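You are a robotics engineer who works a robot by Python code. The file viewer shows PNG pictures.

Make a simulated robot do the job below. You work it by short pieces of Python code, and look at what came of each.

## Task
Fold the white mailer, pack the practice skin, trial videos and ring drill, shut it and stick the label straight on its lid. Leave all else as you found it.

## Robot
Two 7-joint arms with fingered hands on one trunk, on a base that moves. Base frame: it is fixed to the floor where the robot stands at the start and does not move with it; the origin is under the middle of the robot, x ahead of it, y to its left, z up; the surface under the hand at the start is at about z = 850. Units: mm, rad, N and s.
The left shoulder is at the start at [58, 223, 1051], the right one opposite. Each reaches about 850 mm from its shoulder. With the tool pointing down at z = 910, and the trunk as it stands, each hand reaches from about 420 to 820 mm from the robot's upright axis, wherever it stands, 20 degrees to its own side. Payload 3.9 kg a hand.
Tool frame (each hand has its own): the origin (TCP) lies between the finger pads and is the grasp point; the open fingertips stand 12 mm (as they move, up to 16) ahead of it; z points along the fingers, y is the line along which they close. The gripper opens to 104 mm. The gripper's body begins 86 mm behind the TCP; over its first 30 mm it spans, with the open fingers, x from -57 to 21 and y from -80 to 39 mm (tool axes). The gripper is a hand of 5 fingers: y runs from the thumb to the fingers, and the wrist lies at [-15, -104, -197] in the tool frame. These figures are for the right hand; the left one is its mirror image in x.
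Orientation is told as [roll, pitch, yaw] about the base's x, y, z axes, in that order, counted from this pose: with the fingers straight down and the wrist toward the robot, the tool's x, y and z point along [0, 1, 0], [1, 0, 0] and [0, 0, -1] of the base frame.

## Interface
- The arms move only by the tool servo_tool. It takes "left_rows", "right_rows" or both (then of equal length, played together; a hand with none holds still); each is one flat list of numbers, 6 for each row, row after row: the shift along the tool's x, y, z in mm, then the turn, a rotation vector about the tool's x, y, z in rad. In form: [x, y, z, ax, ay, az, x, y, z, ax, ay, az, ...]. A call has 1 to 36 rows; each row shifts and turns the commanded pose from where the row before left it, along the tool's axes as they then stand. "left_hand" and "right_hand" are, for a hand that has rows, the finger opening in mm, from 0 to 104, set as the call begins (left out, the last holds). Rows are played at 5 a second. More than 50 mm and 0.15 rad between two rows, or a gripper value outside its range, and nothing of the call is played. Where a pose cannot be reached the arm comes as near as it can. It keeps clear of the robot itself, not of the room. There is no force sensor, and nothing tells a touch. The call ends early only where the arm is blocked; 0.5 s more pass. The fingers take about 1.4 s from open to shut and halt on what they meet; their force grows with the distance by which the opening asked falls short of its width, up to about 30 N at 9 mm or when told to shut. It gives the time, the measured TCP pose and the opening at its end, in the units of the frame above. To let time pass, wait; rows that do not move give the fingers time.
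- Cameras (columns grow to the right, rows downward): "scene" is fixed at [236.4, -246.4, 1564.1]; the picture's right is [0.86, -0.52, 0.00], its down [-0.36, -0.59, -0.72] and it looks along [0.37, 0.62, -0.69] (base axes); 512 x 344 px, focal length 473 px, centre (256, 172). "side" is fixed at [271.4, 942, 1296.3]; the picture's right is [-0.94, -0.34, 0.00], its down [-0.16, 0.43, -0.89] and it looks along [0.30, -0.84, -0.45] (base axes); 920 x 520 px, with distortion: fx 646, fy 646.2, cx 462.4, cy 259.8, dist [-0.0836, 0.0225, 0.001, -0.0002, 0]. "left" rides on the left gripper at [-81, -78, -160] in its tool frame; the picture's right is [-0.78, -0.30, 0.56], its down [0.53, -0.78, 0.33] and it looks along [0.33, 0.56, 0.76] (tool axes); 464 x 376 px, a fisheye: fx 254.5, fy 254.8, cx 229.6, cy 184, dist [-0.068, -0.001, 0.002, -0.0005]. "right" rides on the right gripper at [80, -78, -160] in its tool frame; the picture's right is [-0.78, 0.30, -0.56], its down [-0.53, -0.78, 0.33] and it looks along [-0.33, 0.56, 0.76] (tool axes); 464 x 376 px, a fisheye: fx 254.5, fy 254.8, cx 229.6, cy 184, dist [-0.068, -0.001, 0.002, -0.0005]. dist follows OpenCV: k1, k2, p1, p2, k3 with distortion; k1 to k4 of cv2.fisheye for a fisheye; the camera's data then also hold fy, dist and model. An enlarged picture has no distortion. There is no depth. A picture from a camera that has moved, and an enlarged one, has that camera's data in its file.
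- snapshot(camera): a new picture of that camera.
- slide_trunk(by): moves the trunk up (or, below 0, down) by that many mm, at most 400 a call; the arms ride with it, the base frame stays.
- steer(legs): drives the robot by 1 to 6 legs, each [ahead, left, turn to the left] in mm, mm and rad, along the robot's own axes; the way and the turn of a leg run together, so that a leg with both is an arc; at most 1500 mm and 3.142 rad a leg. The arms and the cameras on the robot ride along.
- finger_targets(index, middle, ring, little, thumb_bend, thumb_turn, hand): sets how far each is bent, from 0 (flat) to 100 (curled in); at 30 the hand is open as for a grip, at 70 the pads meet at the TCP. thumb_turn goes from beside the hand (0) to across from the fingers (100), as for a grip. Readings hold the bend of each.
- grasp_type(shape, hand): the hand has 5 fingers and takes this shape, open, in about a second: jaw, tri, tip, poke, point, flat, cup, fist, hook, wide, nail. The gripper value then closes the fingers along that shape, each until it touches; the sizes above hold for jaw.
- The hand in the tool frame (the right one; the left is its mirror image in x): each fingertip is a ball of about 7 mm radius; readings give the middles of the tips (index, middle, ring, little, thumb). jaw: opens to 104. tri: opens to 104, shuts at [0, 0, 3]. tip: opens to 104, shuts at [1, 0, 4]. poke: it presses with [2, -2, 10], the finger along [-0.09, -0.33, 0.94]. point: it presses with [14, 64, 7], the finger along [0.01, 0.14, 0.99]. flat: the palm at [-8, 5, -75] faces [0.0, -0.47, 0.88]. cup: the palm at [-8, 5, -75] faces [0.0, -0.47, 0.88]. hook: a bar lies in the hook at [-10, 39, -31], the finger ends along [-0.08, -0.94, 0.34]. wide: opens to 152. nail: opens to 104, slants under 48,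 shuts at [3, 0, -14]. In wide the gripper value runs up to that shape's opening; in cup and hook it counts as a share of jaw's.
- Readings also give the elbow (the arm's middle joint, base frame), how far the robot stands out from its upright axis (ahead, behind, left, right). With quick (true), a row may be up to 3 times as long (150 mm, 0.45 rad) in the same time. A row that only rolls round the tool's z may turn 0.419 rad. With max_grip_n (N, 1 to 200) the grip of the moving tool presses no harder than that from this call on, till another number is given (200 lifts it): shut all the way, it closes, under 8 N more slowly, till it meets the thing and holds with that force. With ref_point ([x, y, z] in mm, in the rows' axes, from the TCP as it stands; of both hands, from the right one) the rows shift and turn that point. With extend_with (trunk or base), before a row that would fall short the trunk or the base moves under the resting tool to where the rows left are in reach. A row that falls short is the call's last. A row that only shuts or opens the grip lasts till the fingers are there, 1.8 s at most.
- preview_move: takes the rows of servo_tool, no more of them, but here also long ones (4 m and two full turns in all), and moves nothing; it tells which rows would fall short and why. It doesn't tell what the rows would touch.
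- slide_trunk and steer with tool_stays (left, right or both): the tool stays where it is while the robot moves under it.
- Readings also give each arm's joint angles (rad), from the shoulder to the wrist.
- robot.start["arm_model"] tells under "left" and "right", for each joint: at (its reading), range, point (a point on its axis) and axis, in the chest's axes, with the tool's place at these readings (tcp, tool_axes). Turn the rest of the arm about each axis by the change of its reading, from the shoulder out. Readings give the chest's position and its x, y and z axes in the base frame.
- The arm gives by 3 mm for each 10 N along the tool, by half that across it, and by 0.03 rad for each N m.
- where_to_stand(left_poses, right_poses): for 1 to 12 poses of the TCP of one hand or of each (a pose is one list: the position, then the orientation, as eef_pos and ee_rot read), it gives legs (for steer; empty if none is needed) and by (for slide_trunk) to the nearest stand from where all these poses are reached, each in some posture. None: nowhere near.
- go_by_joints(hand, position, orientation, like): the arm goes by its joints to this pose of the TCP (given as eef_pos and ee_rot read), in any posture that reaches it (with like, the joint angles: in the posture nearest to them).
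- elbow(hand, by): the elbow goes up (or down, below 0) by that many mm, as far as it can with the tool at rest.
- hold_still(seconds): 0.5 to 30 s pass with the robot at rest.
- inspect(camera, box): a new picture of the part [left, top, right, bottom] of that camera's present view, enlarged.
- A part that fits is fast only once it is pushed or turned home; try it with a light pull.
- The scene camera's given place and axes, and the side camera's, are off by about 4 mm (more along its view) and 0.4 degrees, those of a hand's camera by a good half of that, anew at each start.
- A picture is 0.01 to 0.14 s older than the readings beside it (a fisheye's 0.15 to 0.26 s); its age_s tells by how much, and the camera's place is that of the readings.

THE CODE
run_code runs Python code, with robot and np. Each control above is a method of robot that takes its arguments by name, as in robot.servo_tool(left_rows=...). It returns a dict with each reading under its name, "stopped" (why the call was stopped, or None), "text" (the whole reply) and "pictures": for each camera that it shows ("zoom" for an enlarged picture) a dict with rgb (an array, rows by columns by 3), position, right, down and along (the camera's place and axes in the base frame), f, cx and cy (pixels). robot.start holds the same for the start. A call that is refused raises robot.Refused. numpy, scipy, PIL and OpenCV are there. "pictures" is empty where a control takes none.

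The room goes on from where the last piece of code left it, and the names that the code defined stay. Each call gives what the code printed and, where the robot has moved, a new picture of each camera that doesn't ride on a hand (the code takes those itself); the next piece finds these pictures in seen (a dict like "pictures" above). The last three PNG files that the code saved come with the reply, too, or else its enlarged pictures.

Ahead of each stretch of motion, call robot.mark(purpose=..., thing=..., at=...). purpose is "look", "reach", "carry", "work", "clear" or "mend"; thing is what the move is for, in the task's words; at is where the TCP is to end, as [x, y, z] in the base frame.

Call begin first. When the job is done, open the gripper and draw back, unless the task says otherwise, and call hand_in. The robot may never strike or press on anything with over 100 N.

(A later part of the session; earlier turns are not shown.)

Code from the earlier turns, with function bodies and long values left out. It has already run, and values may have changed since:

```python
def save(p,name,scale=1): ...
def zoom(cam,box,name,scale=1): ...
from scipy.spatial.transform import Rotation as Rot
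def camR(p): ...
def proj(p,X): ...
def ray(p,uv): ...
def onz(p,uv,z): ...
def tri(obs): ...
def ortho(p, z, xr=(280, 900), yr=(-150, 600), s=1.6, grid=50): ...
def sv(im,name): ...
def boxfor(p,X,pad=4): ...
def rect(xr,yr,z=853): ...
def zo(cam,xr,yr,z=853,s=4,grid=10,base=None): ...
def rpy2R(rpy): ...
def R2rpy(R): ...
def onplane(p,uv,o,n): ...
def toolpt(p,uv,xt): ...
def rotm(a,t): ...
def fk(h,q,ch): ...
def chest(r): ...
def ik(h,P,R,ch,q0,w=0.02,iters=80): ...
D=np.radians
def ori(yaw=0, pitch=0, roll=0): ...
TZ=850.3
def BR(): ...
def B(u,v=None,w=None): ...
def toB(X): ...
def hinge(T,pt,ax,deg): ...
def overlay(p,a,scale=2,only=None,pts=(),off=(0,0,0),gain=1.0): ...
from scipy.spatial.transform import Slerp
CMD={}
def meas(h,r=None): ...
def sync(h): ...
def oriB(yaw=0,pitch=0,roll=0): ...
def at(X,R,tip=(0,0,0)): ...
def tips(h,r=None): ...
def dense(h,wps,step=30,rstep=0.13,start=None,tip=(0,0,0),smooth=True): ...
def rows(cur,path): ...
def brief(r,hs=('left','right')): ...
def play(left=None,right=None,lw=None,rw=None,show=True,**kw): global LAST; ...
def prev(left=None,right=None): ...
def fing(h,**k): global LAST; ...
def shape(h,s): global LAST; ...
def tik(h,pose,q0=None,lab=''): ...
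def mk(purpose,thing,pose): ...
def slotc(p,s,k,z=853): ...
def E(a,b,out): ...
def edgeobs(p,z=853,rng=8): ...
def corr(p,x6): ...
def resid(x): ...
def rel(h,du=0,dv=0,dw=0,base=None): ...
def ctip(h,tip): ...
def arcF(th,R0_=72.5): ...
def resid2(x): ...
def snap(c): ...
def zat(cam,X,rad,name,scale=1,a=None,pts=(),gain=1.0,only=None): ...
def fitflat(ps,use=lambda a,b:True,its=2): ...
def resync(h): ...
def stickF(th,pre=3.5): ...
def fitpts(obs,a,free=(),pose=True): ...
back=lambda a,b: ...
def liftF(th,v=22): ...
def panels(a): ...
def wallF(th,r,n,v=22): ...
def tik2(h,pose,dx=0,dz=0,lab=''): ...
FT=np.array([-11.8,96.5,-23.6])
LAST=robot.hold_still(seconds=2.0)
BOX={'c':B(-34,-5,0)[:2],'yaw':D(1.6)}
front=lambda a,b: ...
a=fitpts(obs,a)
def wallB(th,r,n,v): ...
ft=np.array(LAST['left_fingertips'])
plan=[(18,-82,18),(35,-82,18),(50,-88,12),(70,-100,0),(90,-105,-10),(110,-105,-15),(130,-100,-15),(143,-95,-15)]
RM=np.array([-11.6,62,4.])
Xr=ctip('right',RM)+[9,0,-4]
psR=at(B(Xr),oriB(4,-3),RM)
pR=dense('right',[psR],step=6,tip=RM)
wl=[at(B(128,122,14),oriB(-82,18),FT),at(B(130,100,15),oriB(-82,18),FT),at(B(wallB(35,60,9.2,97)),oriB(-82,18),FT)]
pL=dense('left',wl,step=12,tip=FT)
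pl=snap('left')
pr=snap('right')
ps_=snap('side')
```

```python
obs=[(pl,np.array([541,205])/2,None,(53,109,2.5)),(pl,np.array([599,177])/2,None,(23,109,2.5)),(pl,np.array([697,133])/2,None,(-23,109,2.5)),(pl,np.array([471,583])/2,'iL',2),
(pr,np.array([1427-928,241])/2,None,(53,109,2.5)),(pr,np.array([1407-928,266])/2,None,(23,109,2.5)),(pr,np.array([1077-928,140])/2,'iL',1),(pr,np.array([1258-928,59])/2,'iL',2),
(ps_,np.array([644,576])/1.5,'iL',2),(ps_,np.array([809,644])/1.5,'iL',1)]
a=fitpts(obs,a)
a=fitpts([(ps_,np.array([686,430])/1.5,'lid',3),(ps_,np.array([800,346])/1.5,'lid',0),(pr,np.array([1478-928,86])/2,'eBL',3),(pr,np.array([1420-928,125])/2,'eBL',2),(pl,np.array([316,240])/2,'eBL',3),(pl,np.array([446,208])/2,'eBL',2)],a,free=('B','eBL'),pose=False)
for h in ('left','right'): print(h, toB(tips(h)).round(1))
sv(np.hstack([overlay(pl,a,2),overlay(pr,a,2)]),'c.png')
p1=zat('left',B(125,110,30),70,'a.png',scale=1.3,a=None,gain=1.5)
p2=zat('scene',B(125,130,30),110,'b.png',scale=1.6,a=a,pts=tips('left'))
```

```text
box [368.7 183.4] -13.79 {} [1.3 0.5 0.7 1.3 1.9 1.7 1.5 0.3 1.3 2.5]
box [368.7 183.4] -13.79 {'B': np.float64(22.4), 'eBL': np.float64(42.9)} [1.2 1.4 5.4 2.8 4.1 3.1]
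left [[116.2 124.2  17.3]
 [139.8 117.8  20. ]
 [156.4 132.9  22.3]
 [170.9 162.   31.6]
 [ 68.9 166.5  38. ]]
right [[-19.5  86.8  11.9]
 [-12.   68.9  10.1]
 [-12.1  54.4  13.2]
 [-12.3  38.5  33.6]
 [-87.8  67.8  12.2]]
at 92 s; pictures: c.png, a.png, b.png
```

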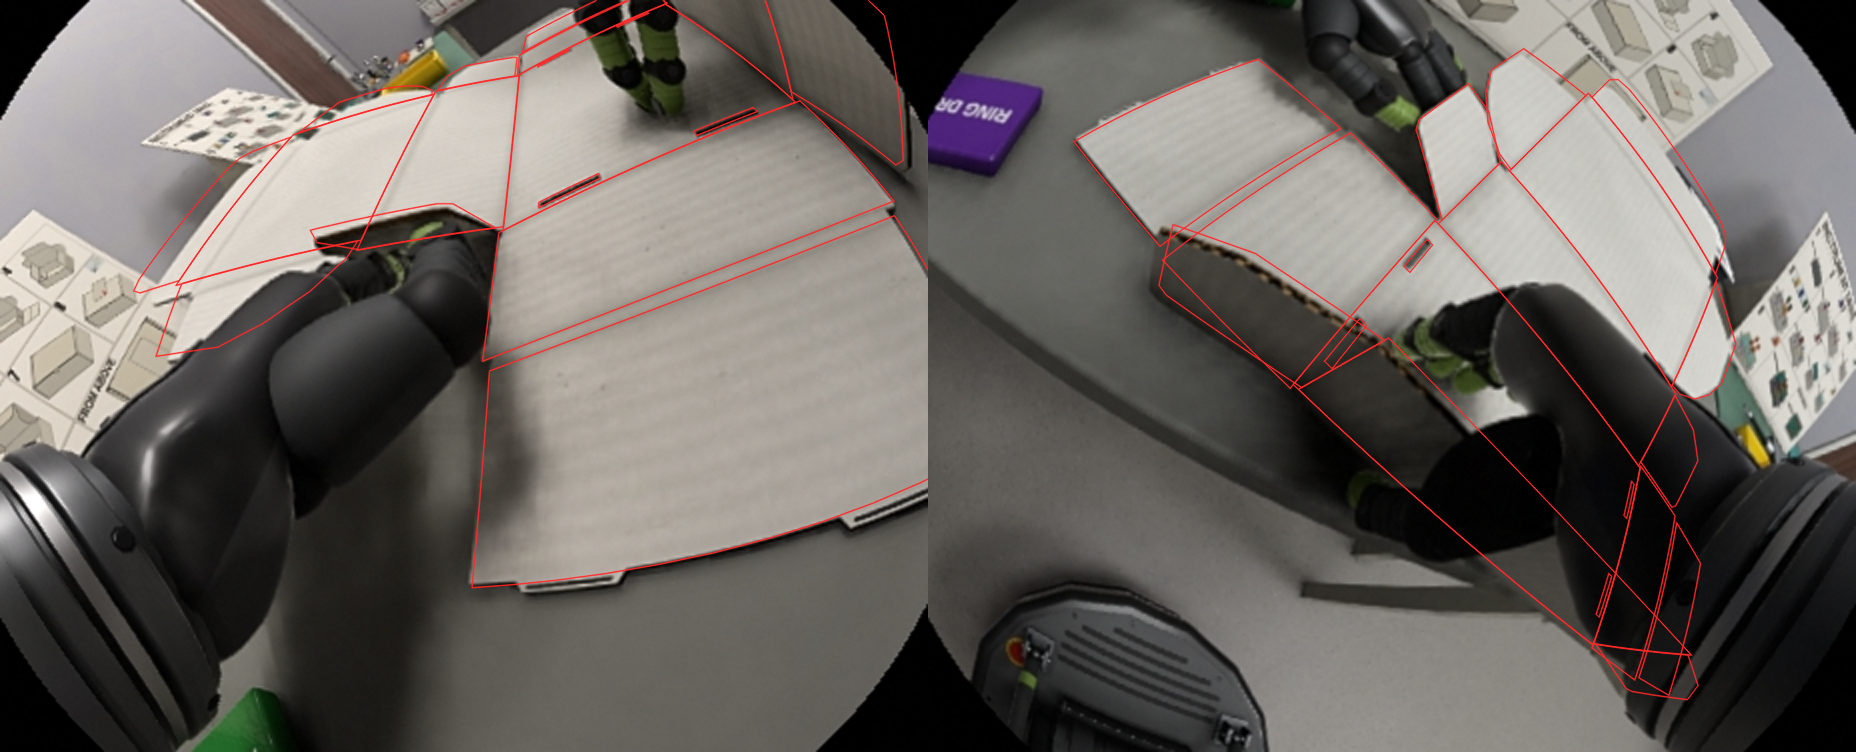

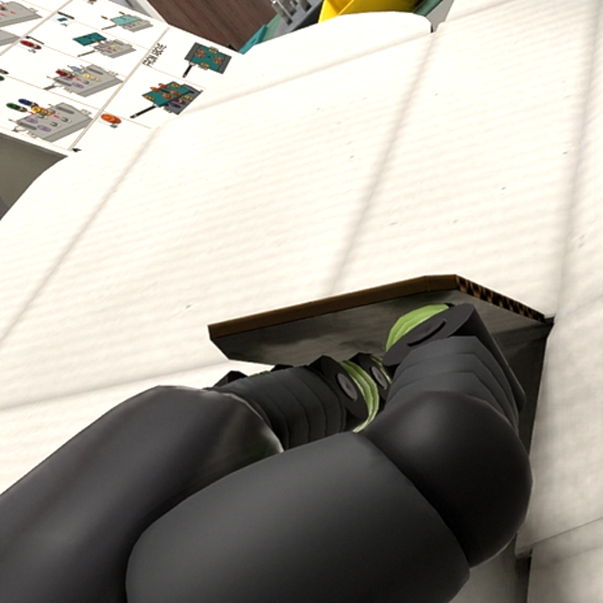

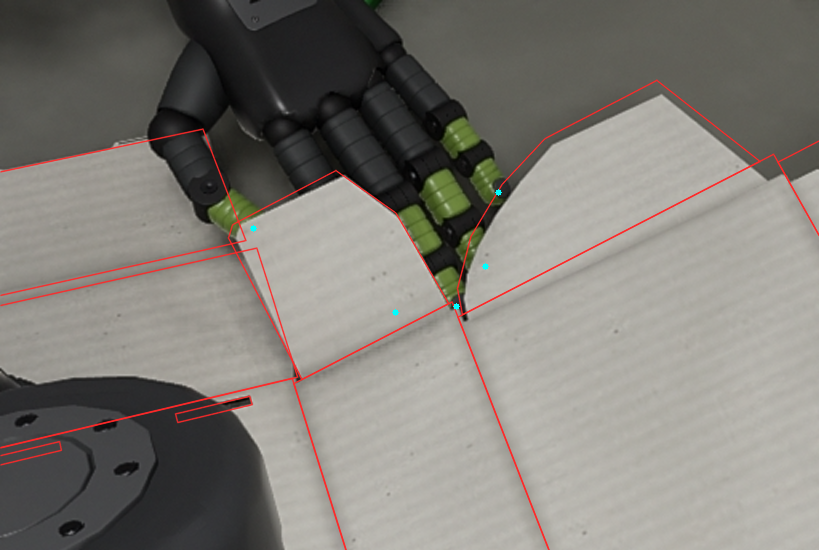

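```python
def poseB(ps): return (toB(ps[0]),BR().T@ps[1])
def inframe(pb,c,yaw):
    Rz=Rot.from_euler('z',yaw).as_matrix(); return (np.r_[c,TZ]+Rz@pb[0],Rz@pb[1])
def rotabout(pb,p,rv):
    Q=Rot.from_rotvec(rv).as_matrix(); p=np.array(p,float); return (p+Q@(pb[0]-p),Q@pb[1])
print(B(0,0,0),TZ)
L0=poseB(CMD['left']); R0=poseB(CMD['right']); c0=BOX['c'].copy(); y0=BOX['yaw']; c1=np.array([372.,172.]); y1=D(2)
N=10; pL=[];pR=[]
for i in range(1,N+1):
    s=i/N; s2=s*s*(3-2*s); c=c0+(c1-c0)*s2; y=y0+(y1-y0)*s2
    l=rotabout(L0,(128,121,19),[0,0,-D(17)*s2]); l=rotabout(l,(70.7,0,2.5),[0,-D(40)*min(1,s*1.15),0])
    pL.append(inframe(l,c,y)); pR.append(inframe((R0[0]+[0,0,1.0*s],R0[1]),c,y))
prev(pL,pR)
ft=np.array(LAST['left_fingertips'])
print((l[0]+ft@l[1].T).round(0),'cam',(l[0]+l[1]@np.array([-81,-78,-160])).round(0),'wr',(l[0]+l[1]@np.array([15,-104,-197])).round(0))
tik2('left',pL[-1]); tik2('right',pR[-1])
```

```text
[368.67 183.43 850.3 ] 850.3
every row is in reach
left fingertips at the last pose, as now bent (base frame): [[462.0, 302.0, 896.0], [475.0, 289.0, 911.0], [489.0, 300.0, 926.0], [500.0, 323.0, 947.0], [421.0, 356.0, 890.0]]
right fingertips at the last pose, as now bent (base frame): [[344.0, 259.0, 851.0], [353.0, 242.0, 850.0], [353.0, 227.0, 854.0], [355.0, 211.0, 874.0], [278.0, 236.0, 854.0]]
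[[ 93. 128.  45.]
 [106. 115.  61.]
 [121. 124.  76.]
 [132. 147.  97.]
 [ 55. 183.  40.]] cam [-16. 332.  64.] wr [ 40. 368. 146.]
 left ok 0.98 [ 0.53  0.6  -0.41  1.47  1.61 -1.03 -1.82] el [106. 611. 960.] wr [399. 542. 997.]
 right ok 0.42 [ 1.29  0.31 -1.75  2.09  0.59 -1.5   1.61] el [ 258.  -96. 1091.] wr [ 201.  200. 1060.]
at 92 s; pictures: scene, side
```

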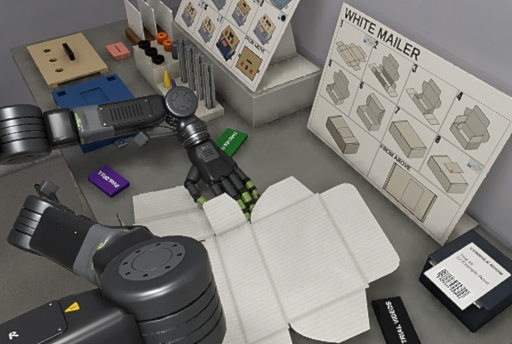

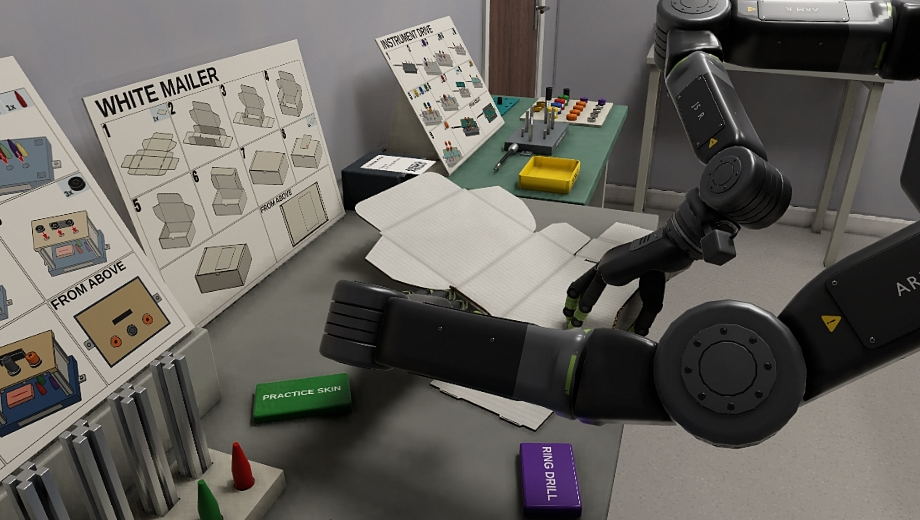

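```python
mk('work','back wall of the white mailer',pL[-1])
r=play(pL,pR)
BOX['c']=c1.copy(); BOX['yaw']=y1
pl=snap('left'); pr=snap('right'); ps_=snap('side')
for h in ('left','right'): print(h, toB(tips(h)).round(1))
a['B']=58; a['eBL']=40
sv(np.hstack([overlay(pl,a,2),overlay(pr,a,2)]),'c.png'); sv(overlay(ps_,a,1.5),'a.png')
```

```text
t 94.6 stopped None
Traceback (most recent call last):
  File "code13", line 47, in play
    if show: brief(r,list(ps))
             ~~~~~^^^^^^^^^^^^
  File "code13", line 33, in brief
    P,R=meas(h,r); print(' ',h,'box',toB(P).round(1),'rpy',np.degrees(R2rpy(R)).round(1),'meas-cmd',((P-CMD[h][0])@BR()).round(1),np.degrees(Rot.from_matrix(R@CMD[h][1].T).as_rotvec()).round(1),'w',r[h+'_width'],'bend',r[h+'_bend'],'q',np.array(r[h+'_joint angles']))
        ~~~~^^^^^
  File "code13", line 7, in meas
    r=r or LAST; return np.array(r[h+'_eef_pos'],float),rpy2R(r[h+'_ee_rot'])
                                                        ~~~~~^^^^^^^^^^^^^^^^
  File "code8", line 3, in rpy2R
    def rpy2R(rpy): return Rot.from_euler('xyz',rpy).as_matrix()@R0
                           ~~~~~~~~~~~~~~~~~~~~~~~~~~~~~~~~~~~~~^~~
ValueError: setting an array element with a sequence. The requested array has an inhomogeneous shape after 2 dimensions. The detected shape was (2, 3) + inhomogeneous part.
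at 95 s; pictures: scene, side
```

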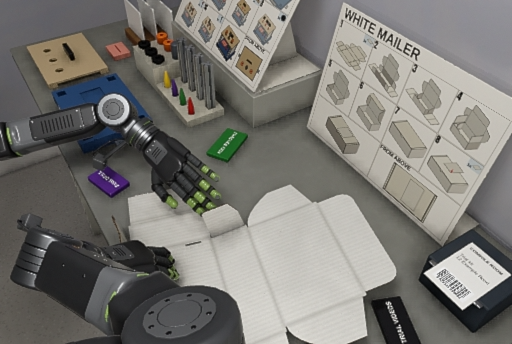

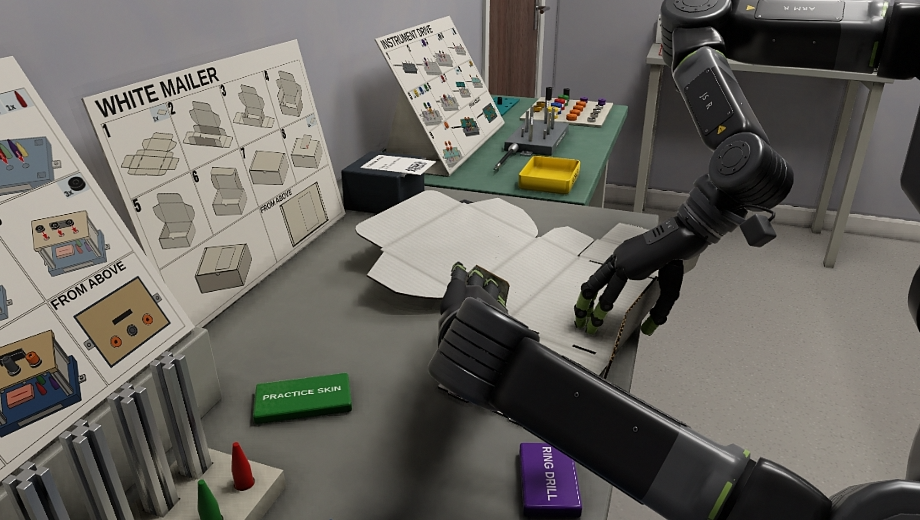

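```python
Rhold0=R0; R0=np.array([[0,1,0],[1,0,0],[0,0,-1.]]).T
import types
used=set()
for k,v in list(globals().items()):
    if isinstance(v,types.FunctionType):
        def names(co):
            s=set(co.co_names)
            for c_ in co.co_consts:
                if isinstance(c_,types.CodeType): s|=names(c_)
            return s
        used|={n for n in names(v.__code__) if n in globals() and not callable(globals()[n]) and not isinstance(globals()[n],types.ModuleType)}
print(sorted(used))
brief(LAST)
BOX['c']=np.array([372.,165.]); BOX['yaw']=D(-8)
pl=snap('left'); pr=snap('right'); ps_=snap('side')
a['B']=15; a['eBL']=40
sv(np.hstack([overlay(pl,a,2),overlay(pr,a,2)]),'c.png')
pzc=zat('scene',[430,190,880],260,'b.png',scale=1.8,a=a)
pzs=zat('side',[430,190,860],220,'a.png',scale=1.3,a=a)
```

```text
['AM', 'BOX', 'CAL', 'CMD', 'CN', 'EDG', 'LAST', 'OBS', 'PL', 'QL', 'R0', 'RL', 'S0', 'SC', 'T', 'TH', 'TZ', 'VIEWS', 'robot', 'x']
t 94.6 stopped None
  left box [ 71.7 225.   18.5] rpy [ 41.7 -13.6 -99.5] meas-cmd [-0.7  0.3  1.2] [-0.1 -0.2  0.5] w 50.8 bend [1.0, 1.0, 0.0, 0.0, 97.0, 0.0] q [ 0.55  0.65 -0.48  1.49  1.65 -0.97 -1.81]
  right box [-87.4  36.7  11.8] rpy [-0.2  0.5 15. ] meas-cmd [4.3 2.8 4.6] [ 0.4 -2.5  0.2] w 54.8 bend [30.0, 23.0, 30.0, 30.0, 67.0, 100.0] q [ 1.59  0.22 -2.02  2.12  0.66 -1.33  1.89]
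at 95 s; pictures: c.png, b.png, a.png
```

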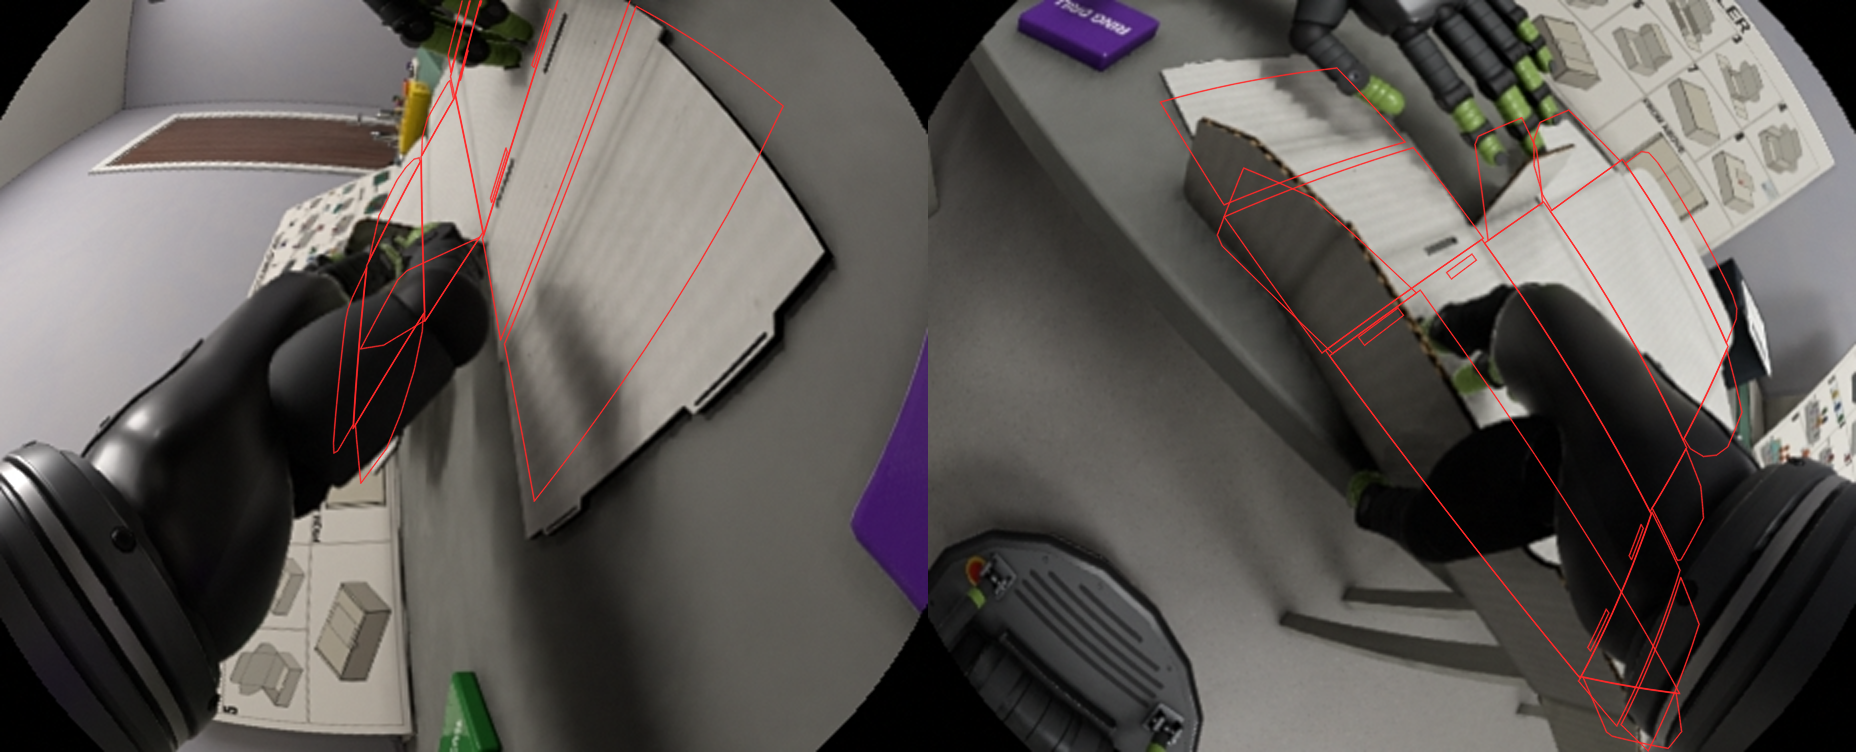

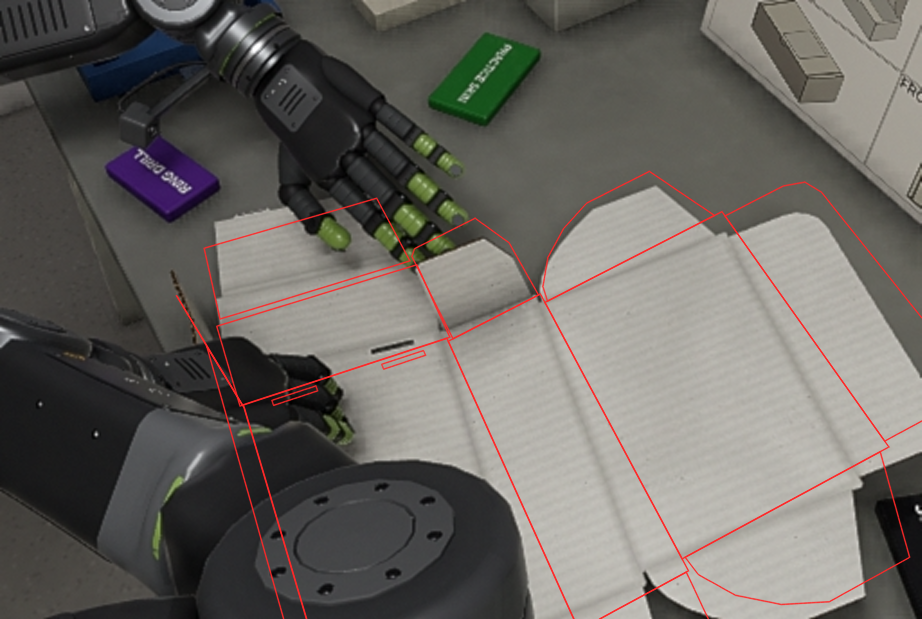

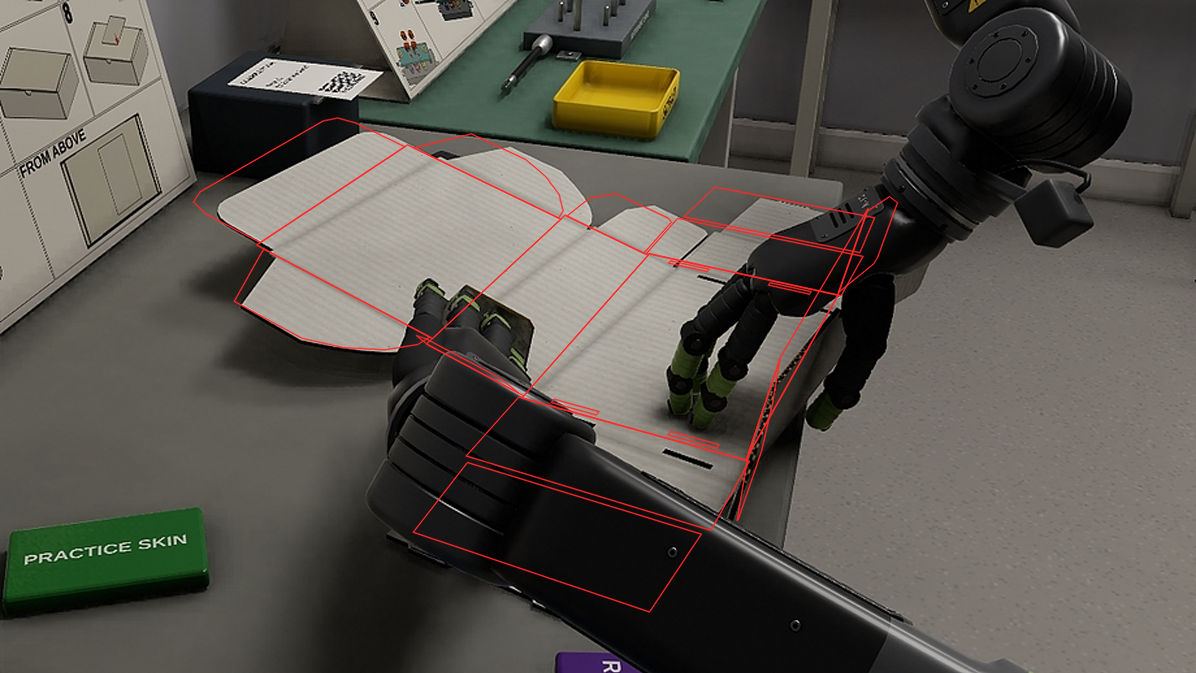

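```python
BOX['c']=np.array([368.7,183.4]); BOX['yaw']=D(-13.8)
obs=[(pl,np.array([497,207])/2,None,(53,109,2.5)),(pl,np.array([513,159])/2,None,(23,109,2.5)),(pl,np.array([545,72])/2,None,(-23,109,2.5)),(pl,np.array([566,14])/2,None,(-53,109,2.5)),(pl,np.array([528,536])/2,'iL',2),(pl,np.array([826,253])/2,'iL',1),
(pr,np.array([1456-928,240])/2,None,(53,109,2.5)),(pr,np.array([1426-928,251])/2,None,(23,109,2.5)),(pr,np.array([1161-928,70])/2,'iL',1),
(pzs,np.array([664,451])/1.3,None,(-23,109,2.5)),(pzs,np.array([712,466])/1.3,None,(-53,109,2.5)),(pzc,np.array([371,351])/1.8,None,(23,109,2.5)),(pzc,np.array([413,343])/1.8,None,(53,109,2.5)),(pzc,np.array([215,222])/1.8,'iL',1),(pzs,np.array([677,266])/1.3,None,(70.7,-114,2.5))]
a=fitpts(obs,a)
a=fitpts([(pzs,np.array([272,250])/1.3,'lid',2),(pzs,np.array([440,163])/1.3,'lid',1),(pzs,np.array([592,230])/1.3,'lid',0),(pzc,np.array([727,234])/1.8,'lid',2),(pzc,np.array([861,482])/1.8,'lid',1),(pzc,np.array([646,574])/1.8,'lid',0),(pzc,np.array([484,239])/1.8,'eBL',3),(pzc,np.array([516,258])/1.8,'eBL',4),(pzs,np.array([467,285])/1.3,'eBL',3),(pr,np.array([1574-928,146])/2,'eBL',3)],a,free=('B','eBL','lid'),pose=False)
for h in ('left','right'): print(h, toB(tips(h)).round(1))
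sv(np.hstack([overlay(pl,a,2),overlay(pr,a,2)]),'c.png')
sv(overlay(pzc,a,1.8,pts=tips('left')),'b.png'); sv(overlay(pzs,a,1.3,pts=tips('left')),'a.png')
```

```text
box [360.3 185.2] -13.79 {} [0.7 0.7 0.4 1.5 2.8 1.2 2.  2.4 0.9 0.5 1.5 0.4 1.5 0.6 1.5]
box [360.3 185.2] -13.79 {'B': np.float64(12.8), 'eBL': np.float64(83.1), 'lid': np.float64(-1.2)} [3.7 3.2 2.7 2.2 0.9 4.3 2.1 2.3 2.4 3.7]
left [[ 65.3 133.9  48.6]
 [ 83.4 127.9  64.2]
 [ 95.4 140.3  79.9]
 [101.3 168.2  98.3]
 [ 18.7 180.7  42. ]]
right [[-29.5  70.5   8.9]
 [-14.5  64.4   8.2]
 [-12.9  41.7  10.1]
 [ -8.4  26.5  30.5]
 [-89.3  32.4   9.8]]
at 95 s; pictures: c.png, b.png, a.png
```

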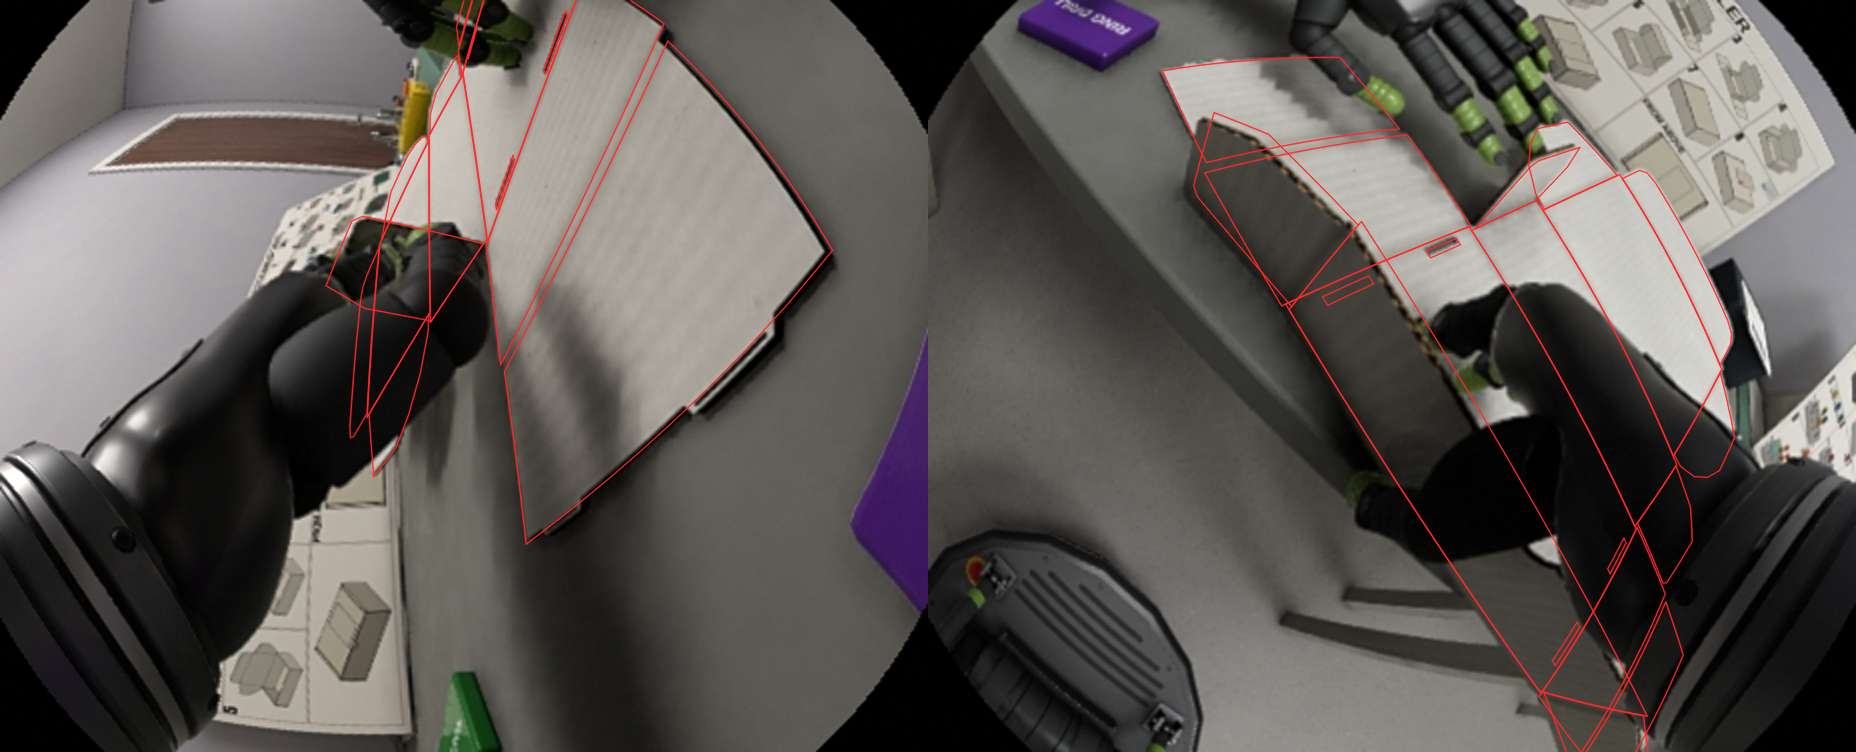

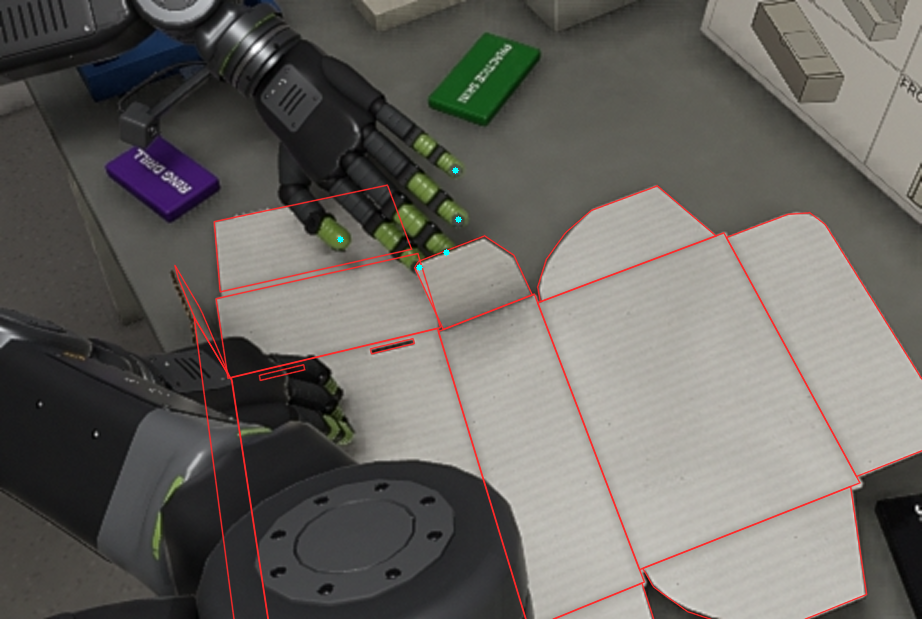

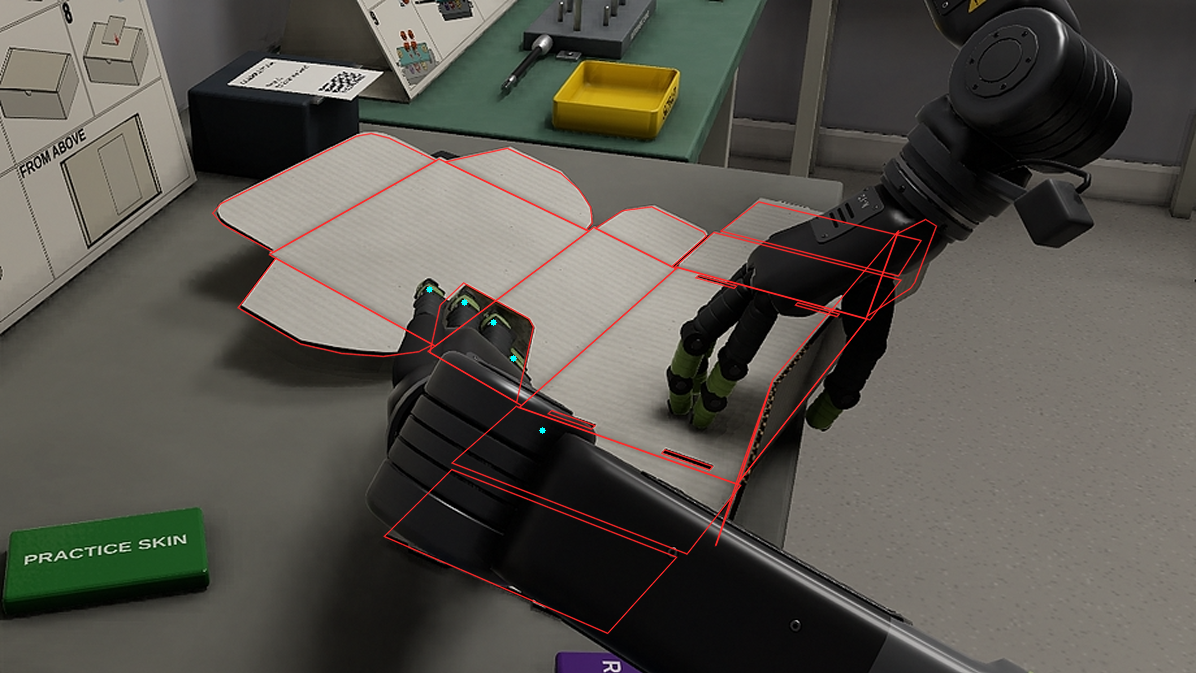

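```python
mk('work','left back ear of the white mailer',CMD['left'])
LAST=robot.hold_still(seconds=20); brief(LAST)
print(toB(tips('left')).round(1)); print(toB(tips('right')).round(1))
for P,yw,pt in [((95,130,115),-90,15),((90,115,60),-90,0),((5,113,40),-90,0),((95,130,115),-80,15)]:
    tik2('left',(B(*P),oriB(yw,pt)),lab=str(P))
```

```text
t 114.6 stopped None
  left box [ 81.2 224.6  18.1] rpy [ 41.7 -13.5 -99.5] meas-cmd [ 0.3 -0.4  0.8] [ 0.  -0.3  0.5] w 50.9 bend [0.0, 1.0, 0.0, 0.0, 98.0, 0.0] q [ 0.55  0.65 -0.48  1.49  1.65 -0.97 -1.81]
  right box [-79.4  37.3  12.8] rpy [-0.2  0.5 15. ] meas-cmd [3.8 3.2 5.6] [ 0.4 -2.5  0.2] w 55.1 bend [30.0, 24.0, 30.0, 30.0, 67.0, 100.0] q [ 1.59  0.22 -2.02  2.12  0.66 -1.34  1.89]
[[ 64.7 132.   49.9]
 [ 84.4 127.1  63.6]
 [ 96.4 139.5  79.3]
 [102.3 167.4  97.8]
 [ 19.7 179.9  41.5]]
[[-30.   70.9   9.9]
 [-14.   64.1   9.4]
 [-13.5  42.1  11.1]
 [ -8.9  26.9  31.5]
 [-89.8  32.8  10.8]]
(95, 130, 115) left ok 0.50 [ 1.27  0.39 -1.02  0.92  1.96 -1.51 -1.36] el [ 252.  540. 1100.] wr [ 534.  433. 1129.]
(90, 115, 60) left ok 0.61 [ 1.28  0.36 -1.21  1.03  1.8  -1.39 -1.25] el [ 255.  530. 1100.] wr [ 515.  373. 1108.]
(5, 113, 40) left ok 0.72 [ 1.15  0.6  -1.21  1.5   1.75 -1.29 -1.05] el [ 213.  601. 1075.] wr [ 432.  392. 1088.]
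(95, 130, 115) left ok 0.63 [ 1.19  0.46 -0.95  1.11  1.87 -1.37 -1.16] el [ 236.  563. 1081.] wr [ 509.  439. 1129.]
at 115 s; pictures: scene, side
```

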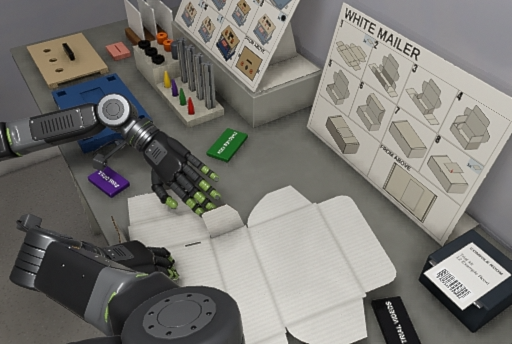

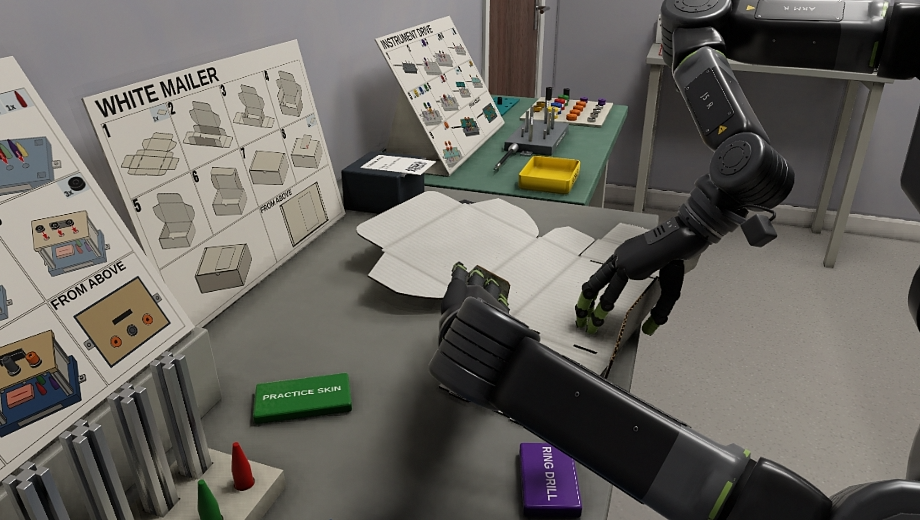

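```python
print([k for k in LAST.keys()]); print(LAST['text'][:600])
hov=(B(92,135,122),oriB(-90,12))
mid=rel('left',0,-5,62); 
pth=dense('left',[(mid[0],Slerp([0,1],Rot.from_matrix([mid[1],hov[1]]))(0.35).as_matrix()),hov],step=28)
print(len(pth))
for p in pth: print(toB(p[0]).round(0),toB(p[0]+p[1]@np.array(LAST['left_fingertips'][1])).round(0))
prev(left=pth)
```

```text
['stopped', 'text', 't', 'left_eef_pos', 'left_ee_rot', 'left_width', 'left_shape', 'left_bend', 'left_fingertips', 'left_joint angles', 'left_elbow', 'right_eef_pos', 'right_ee_rot', 'right_width', 'right_shape', 'right_bend', 'right_fingertips', 'right_joint angles', 'right_elbow', 'trunk travel left (down, up)', 'robot x, y, heading', 'stands out', 'chest position', 'chest axes', 'pictures']
t: 114.6
left_eef_pos: [492.7, 384.0, 868.4]
left_ee_rot: [0.727, -0.236, -1.736]
left_width: 50.9
left_shape: fingers
left_bend: [0.0, 1.0, 0.0, 0.0, 98.0, 0.0]
left_fingertips: [[-11.1, 96.0, -22.8], [11.2, 105.4, -18.8], [32.7, 98.0, -23.6], [54.9, 75.7, -36.5], [-39.4, 44.3, -53.0]]
left_joint angles: [0.553, 0.646, -0.476, 1.487, 1.648, -0.969, -1.806]
left_elbow: [105.3, 622.9, 966.8]
right_eef_pos: [292.1, 240.4, 863.1]
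right_ee_rot: [-0.004, 0.008, 0.262]
right_width: 55.1
right_shape: fingers
right_bend: [30.0, 24.0, 30.0, 30.0, 67.0, 100.0]
right_fingertips: [[5.6, 59.5, 2.4], [-8.1,
7
[ 81. 224.  41.] [ 85. 127.  87.]
[ 81. 223.  62.] [ 86. 125. 107.]
[ 81. 220.  79.] [ 87. 122. 124.]
[ 82. 211.  93.] [ 89. 113. 137.]
[ 84. 192. 105.] [ 93.  94. 148.]
[ 88. 166. 115.] [ 98.  67. 157.]
[ 92. 135. 122.] [103.  36. 162.]
every row is in reach
left fingertips at the last pose, as now bent (base frame): [[452.0, 210.0, 1014.0], [470.0, 195.0, 1013.0], [494.0, 198.0, 1016.0], [521.0, 216.0, 1023.0], [436.0, 272.0, 1033.0]]
at 115 s; pictures: scene, side
```

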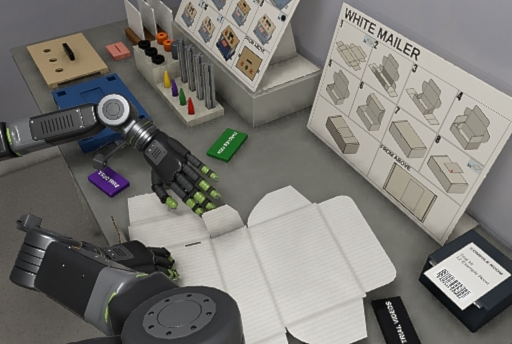

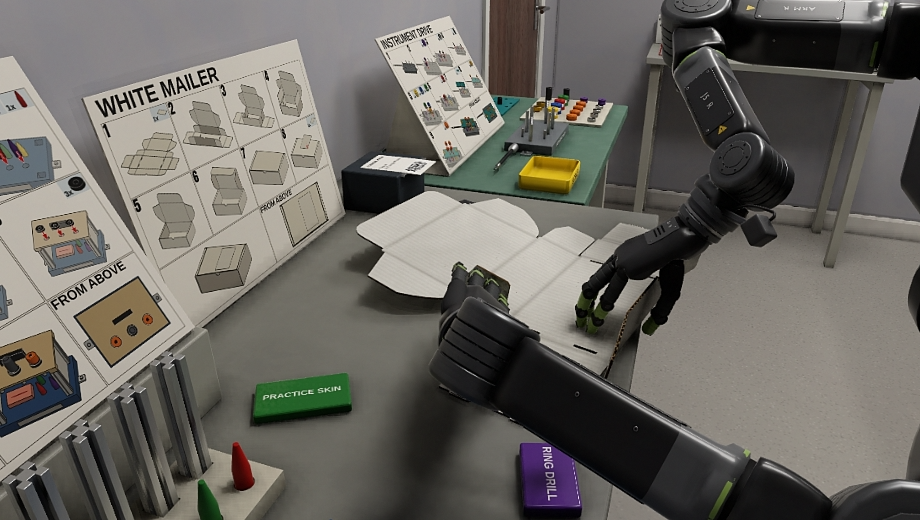

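```python
mk('reach','left back ear of the white mailer',hov)
r=play(left=pth,lw=80)
pl=snap('left'); pr=snap('right')
a['eBL']=60
pzc=zat('scene',B(80,110,30),150,'b.png',scale=1.5,a=a)
pzs=zat('side',B(80,110,30),150,'a.png',scale=1.0,a=a)
sv(np.hstack([overlay(pl,a,2),overlay(pr,a,2)]),'c.png')
print(toB(tips('left')).round(1))
```

```text
t 117.2 stopped None
  left box [ 93.  133.9 121.1] rpy [  -0.2  -12.  -103.2] meas-cmd [ 1.  -1.1 -0.9] [0.  0.2 0.5] w 0.1 bend [2.0, 0.0, 0.0, 0.0, 32.0, 0.0] q [ 1.18  0.33 -0.75  0.99  1.69 -1.64 -1.26]
[[ 81.6  47.3 160.2]
 [103.5  34.4 161.4]
 [126.7  43.3 164.5]
 [148.7  68.  172.4]
 [ 53.6  87.3 178.7]]
at 117 s; pictures: scene, side, b.png, a.png, c.png
```

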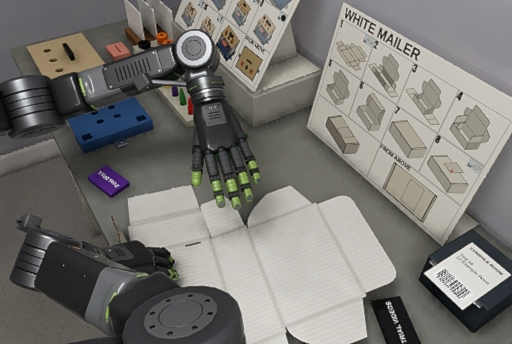

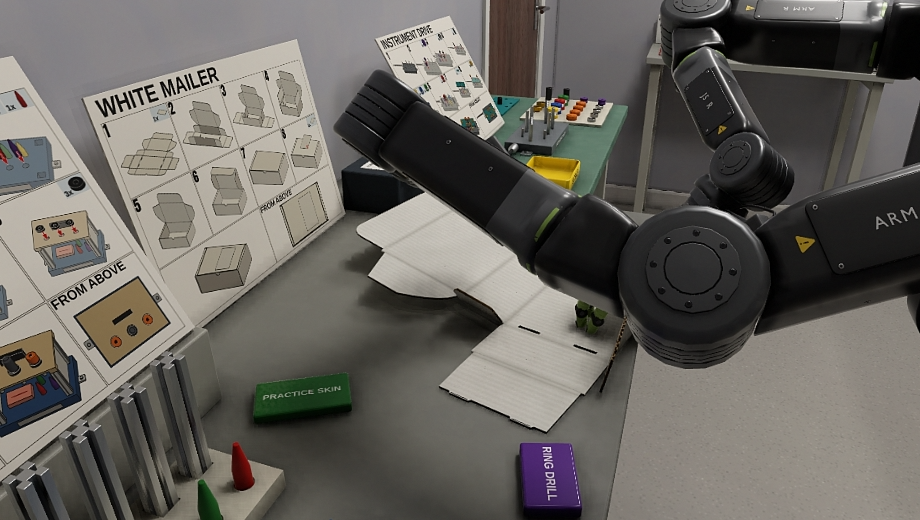

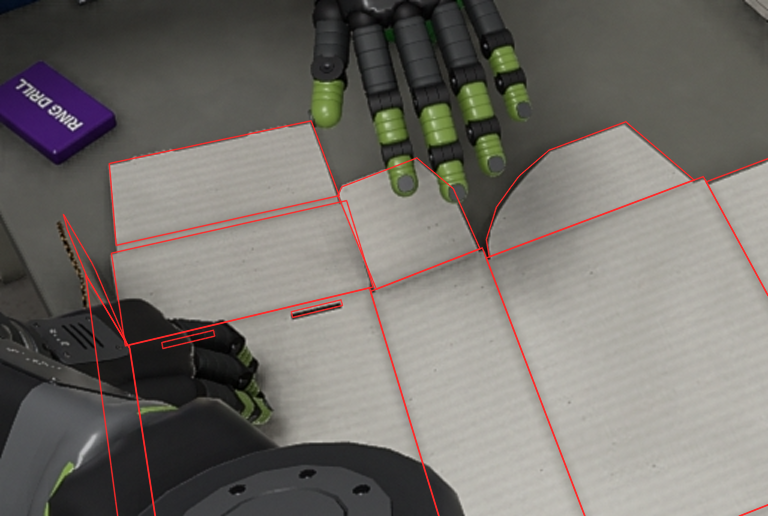

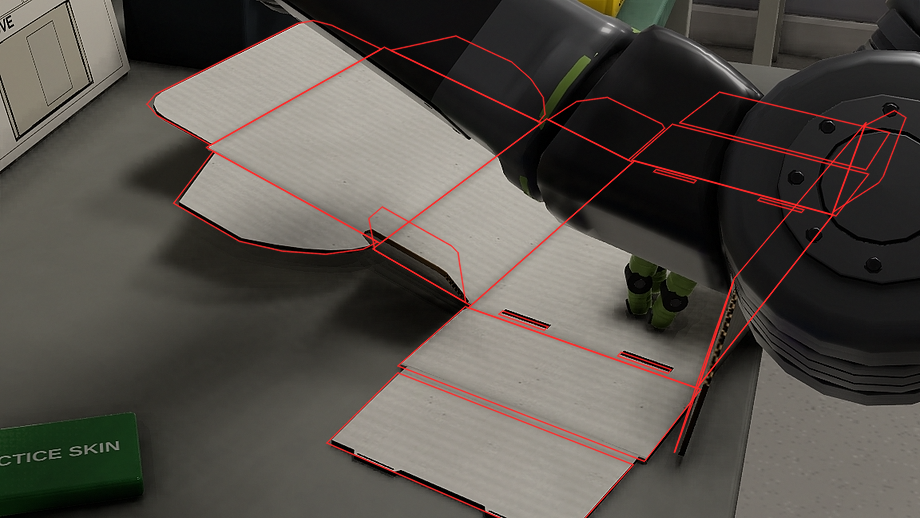

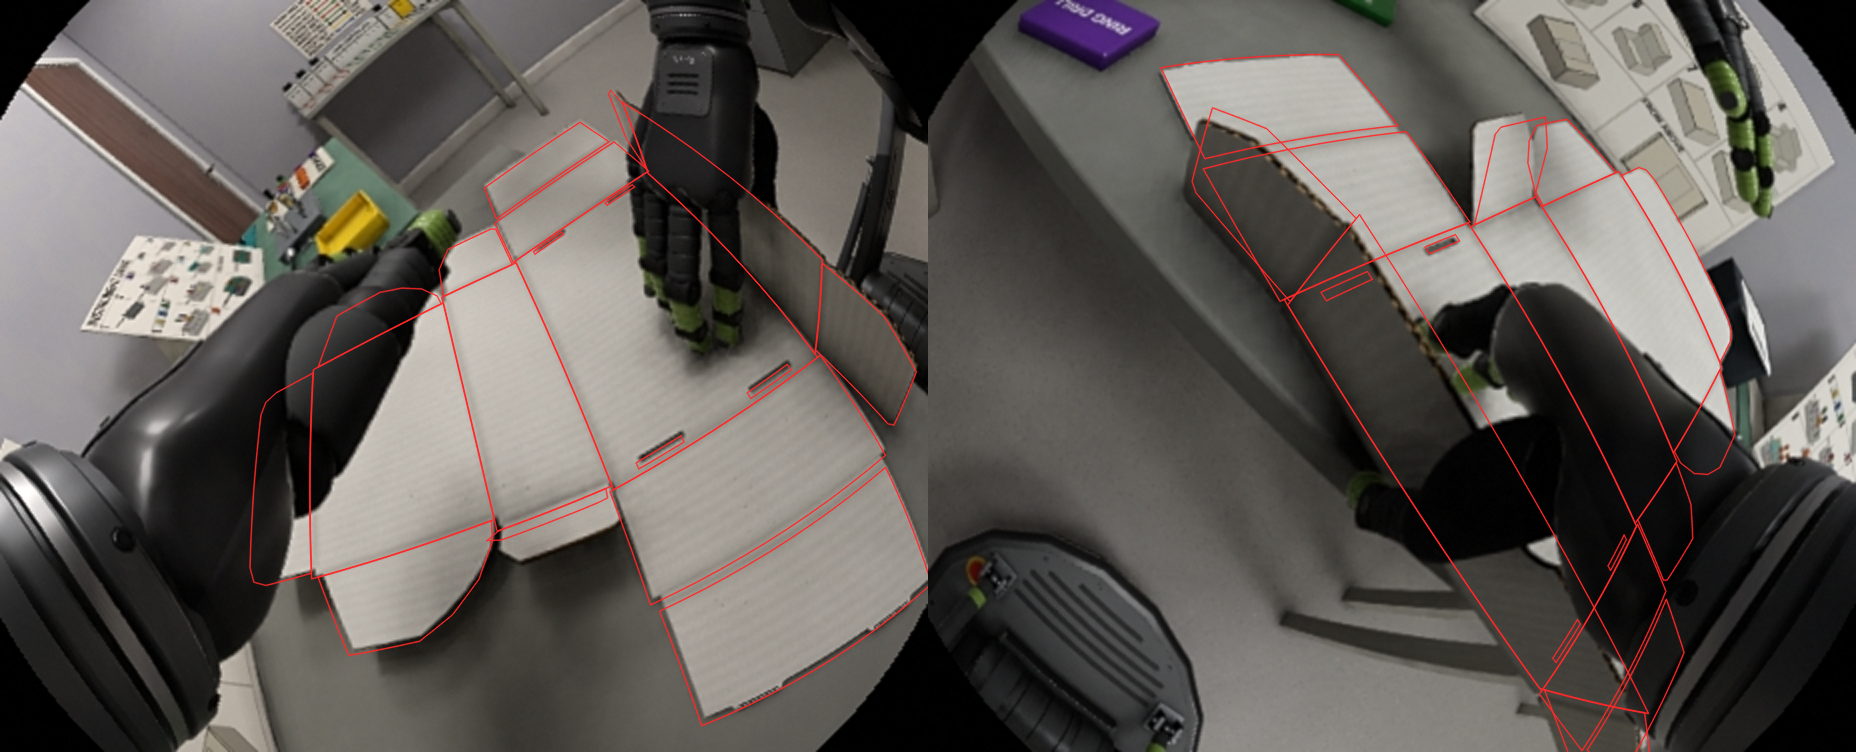

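```python
a=fitpts([(pl,np.array([521,561])/2,'eBL',3),(pl,np.array([617,524])/2,'eBL',2),(pr,np.array([1523-928,115])/2,'eBL',3),(pr,np.array([1477-928,122])/2,'eBL',2),(pzs,np.array([368,230]),'eBL',3)],a,free=('eBL',),pose=False)
def rollB(pb,deg): return rotabout(pb,pb[0],[0,-D(deg),0])
def PB(u,v,w,yaw=0,pitch=0,rv=0,ru=0):
    Rm=Rot.from_rotvec([D(ru),0,0]).as_matrix()@Rot.from_rotvec([0,-D(rv),0]).as_matrix()@ori(yaw,pitch,0)
    return (B(u,v,w),BR()@Rm)
def earB(th,r,d): t=D(th); return 70.7+r*np.cos(t)-d*np.sin(t),2.5+r*np.sin(t)+d*np.cos(t)
mk('reach','left back ear of the white mailer',PB(77,114,60))
shape('left','jaw')
wl=[PB(80,150,85,-90,8),PB(79,150,40,-90,8),PB(78,134,48,-90,5),PB(77,116,60,-90,0)]
for p in wl: tik2('left',p)
for th in (30,50,70,89):
    u,w=earB(th,18,52); s=(th-13)/76; tik2('left',PB(u,113.5,w+3,-90,-8*s,8*s),lab=str(th))
tik2('right',PB(-68,20,10,10,-3))
print(np.degrees(R2rpy(BR().T@CMD['right'][1])),toB(CMD['right'][0]))
```

```text
box [360.3 185.2] -13.79 {'eBL': np.float64(47.6)} [4.8 4.3 4.2 2.4 1.3]
left [29.0, 28.0, 29.0, 27.0, 32.0, 87.0] [[-5.9, 58.9, 1.9], [11.4, 62.6, 4.6], [28.1, 61.4, -0.4], [44.0, 58.7, -19.3], [-9.5, -52.3, 4.5]] None
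 left ok 0.55 [ 1.26  0.46 -1.11  1.04  1.92 -1.46 -1.33] el [ 244.  561. 1098.] wr [ 520.  435. 1116.]
 left ok 0.57 [ 1.18  0.43 -1.09  0.99  1.87 -1.43 -1.4 ] el [ 239.  553. 1074.] wr [ 519.  436. 1071.]
 left ok 0.60 [ 1.21  0.43 -1.14  1.06  1.84 -1.4  -1.32] el [ 243.  551. 1082.] wr [ 512.  411. 1086.]
 left ok 0.63 [ 1.27  0.41 -1.22  1.13  1.8  -1.38 -1.2 ] el [ 250.  546. 1097.] wr [ 502.  377. 1108.]
30 left ok 0.68 [ 1.25  0.47 -1.23  1.28  1.76 -1.33 -1.13] el [ 242.  564. 1096.] wr [ 478.  374. 1111.]
50 left ok 0.73 [ 1.23  0.53 -1.25  1.42  1.7  -1.28 -1.06] el [ 232.  582. 1092.] wr [ 451.  373. 1108.]
70 left ok 0.77 [ 1.2   0.58 -1.26  1.53  1.62 -1.24 -1.01] el [ 222.  594. 1085.] wr [ 428.  371. 1098.]
89 left ok 0.80 [ 1.16  0.6  -1.26  1.59  1.53 -1.21 -0.97] el [ 215.  600. 1076.] wr [ 410.  368. 1085.]
 right ok 0.40 [ 1.42  0.25 -1.85  2.06  0.71 -1.61  1.98] el [ 273.  -76. 1127.] wr [ 204.  212. 1063.]
[-0.    3.   28.64] [-83.21  34.18   7.24]
at 118 s; pictures: scene, side
```

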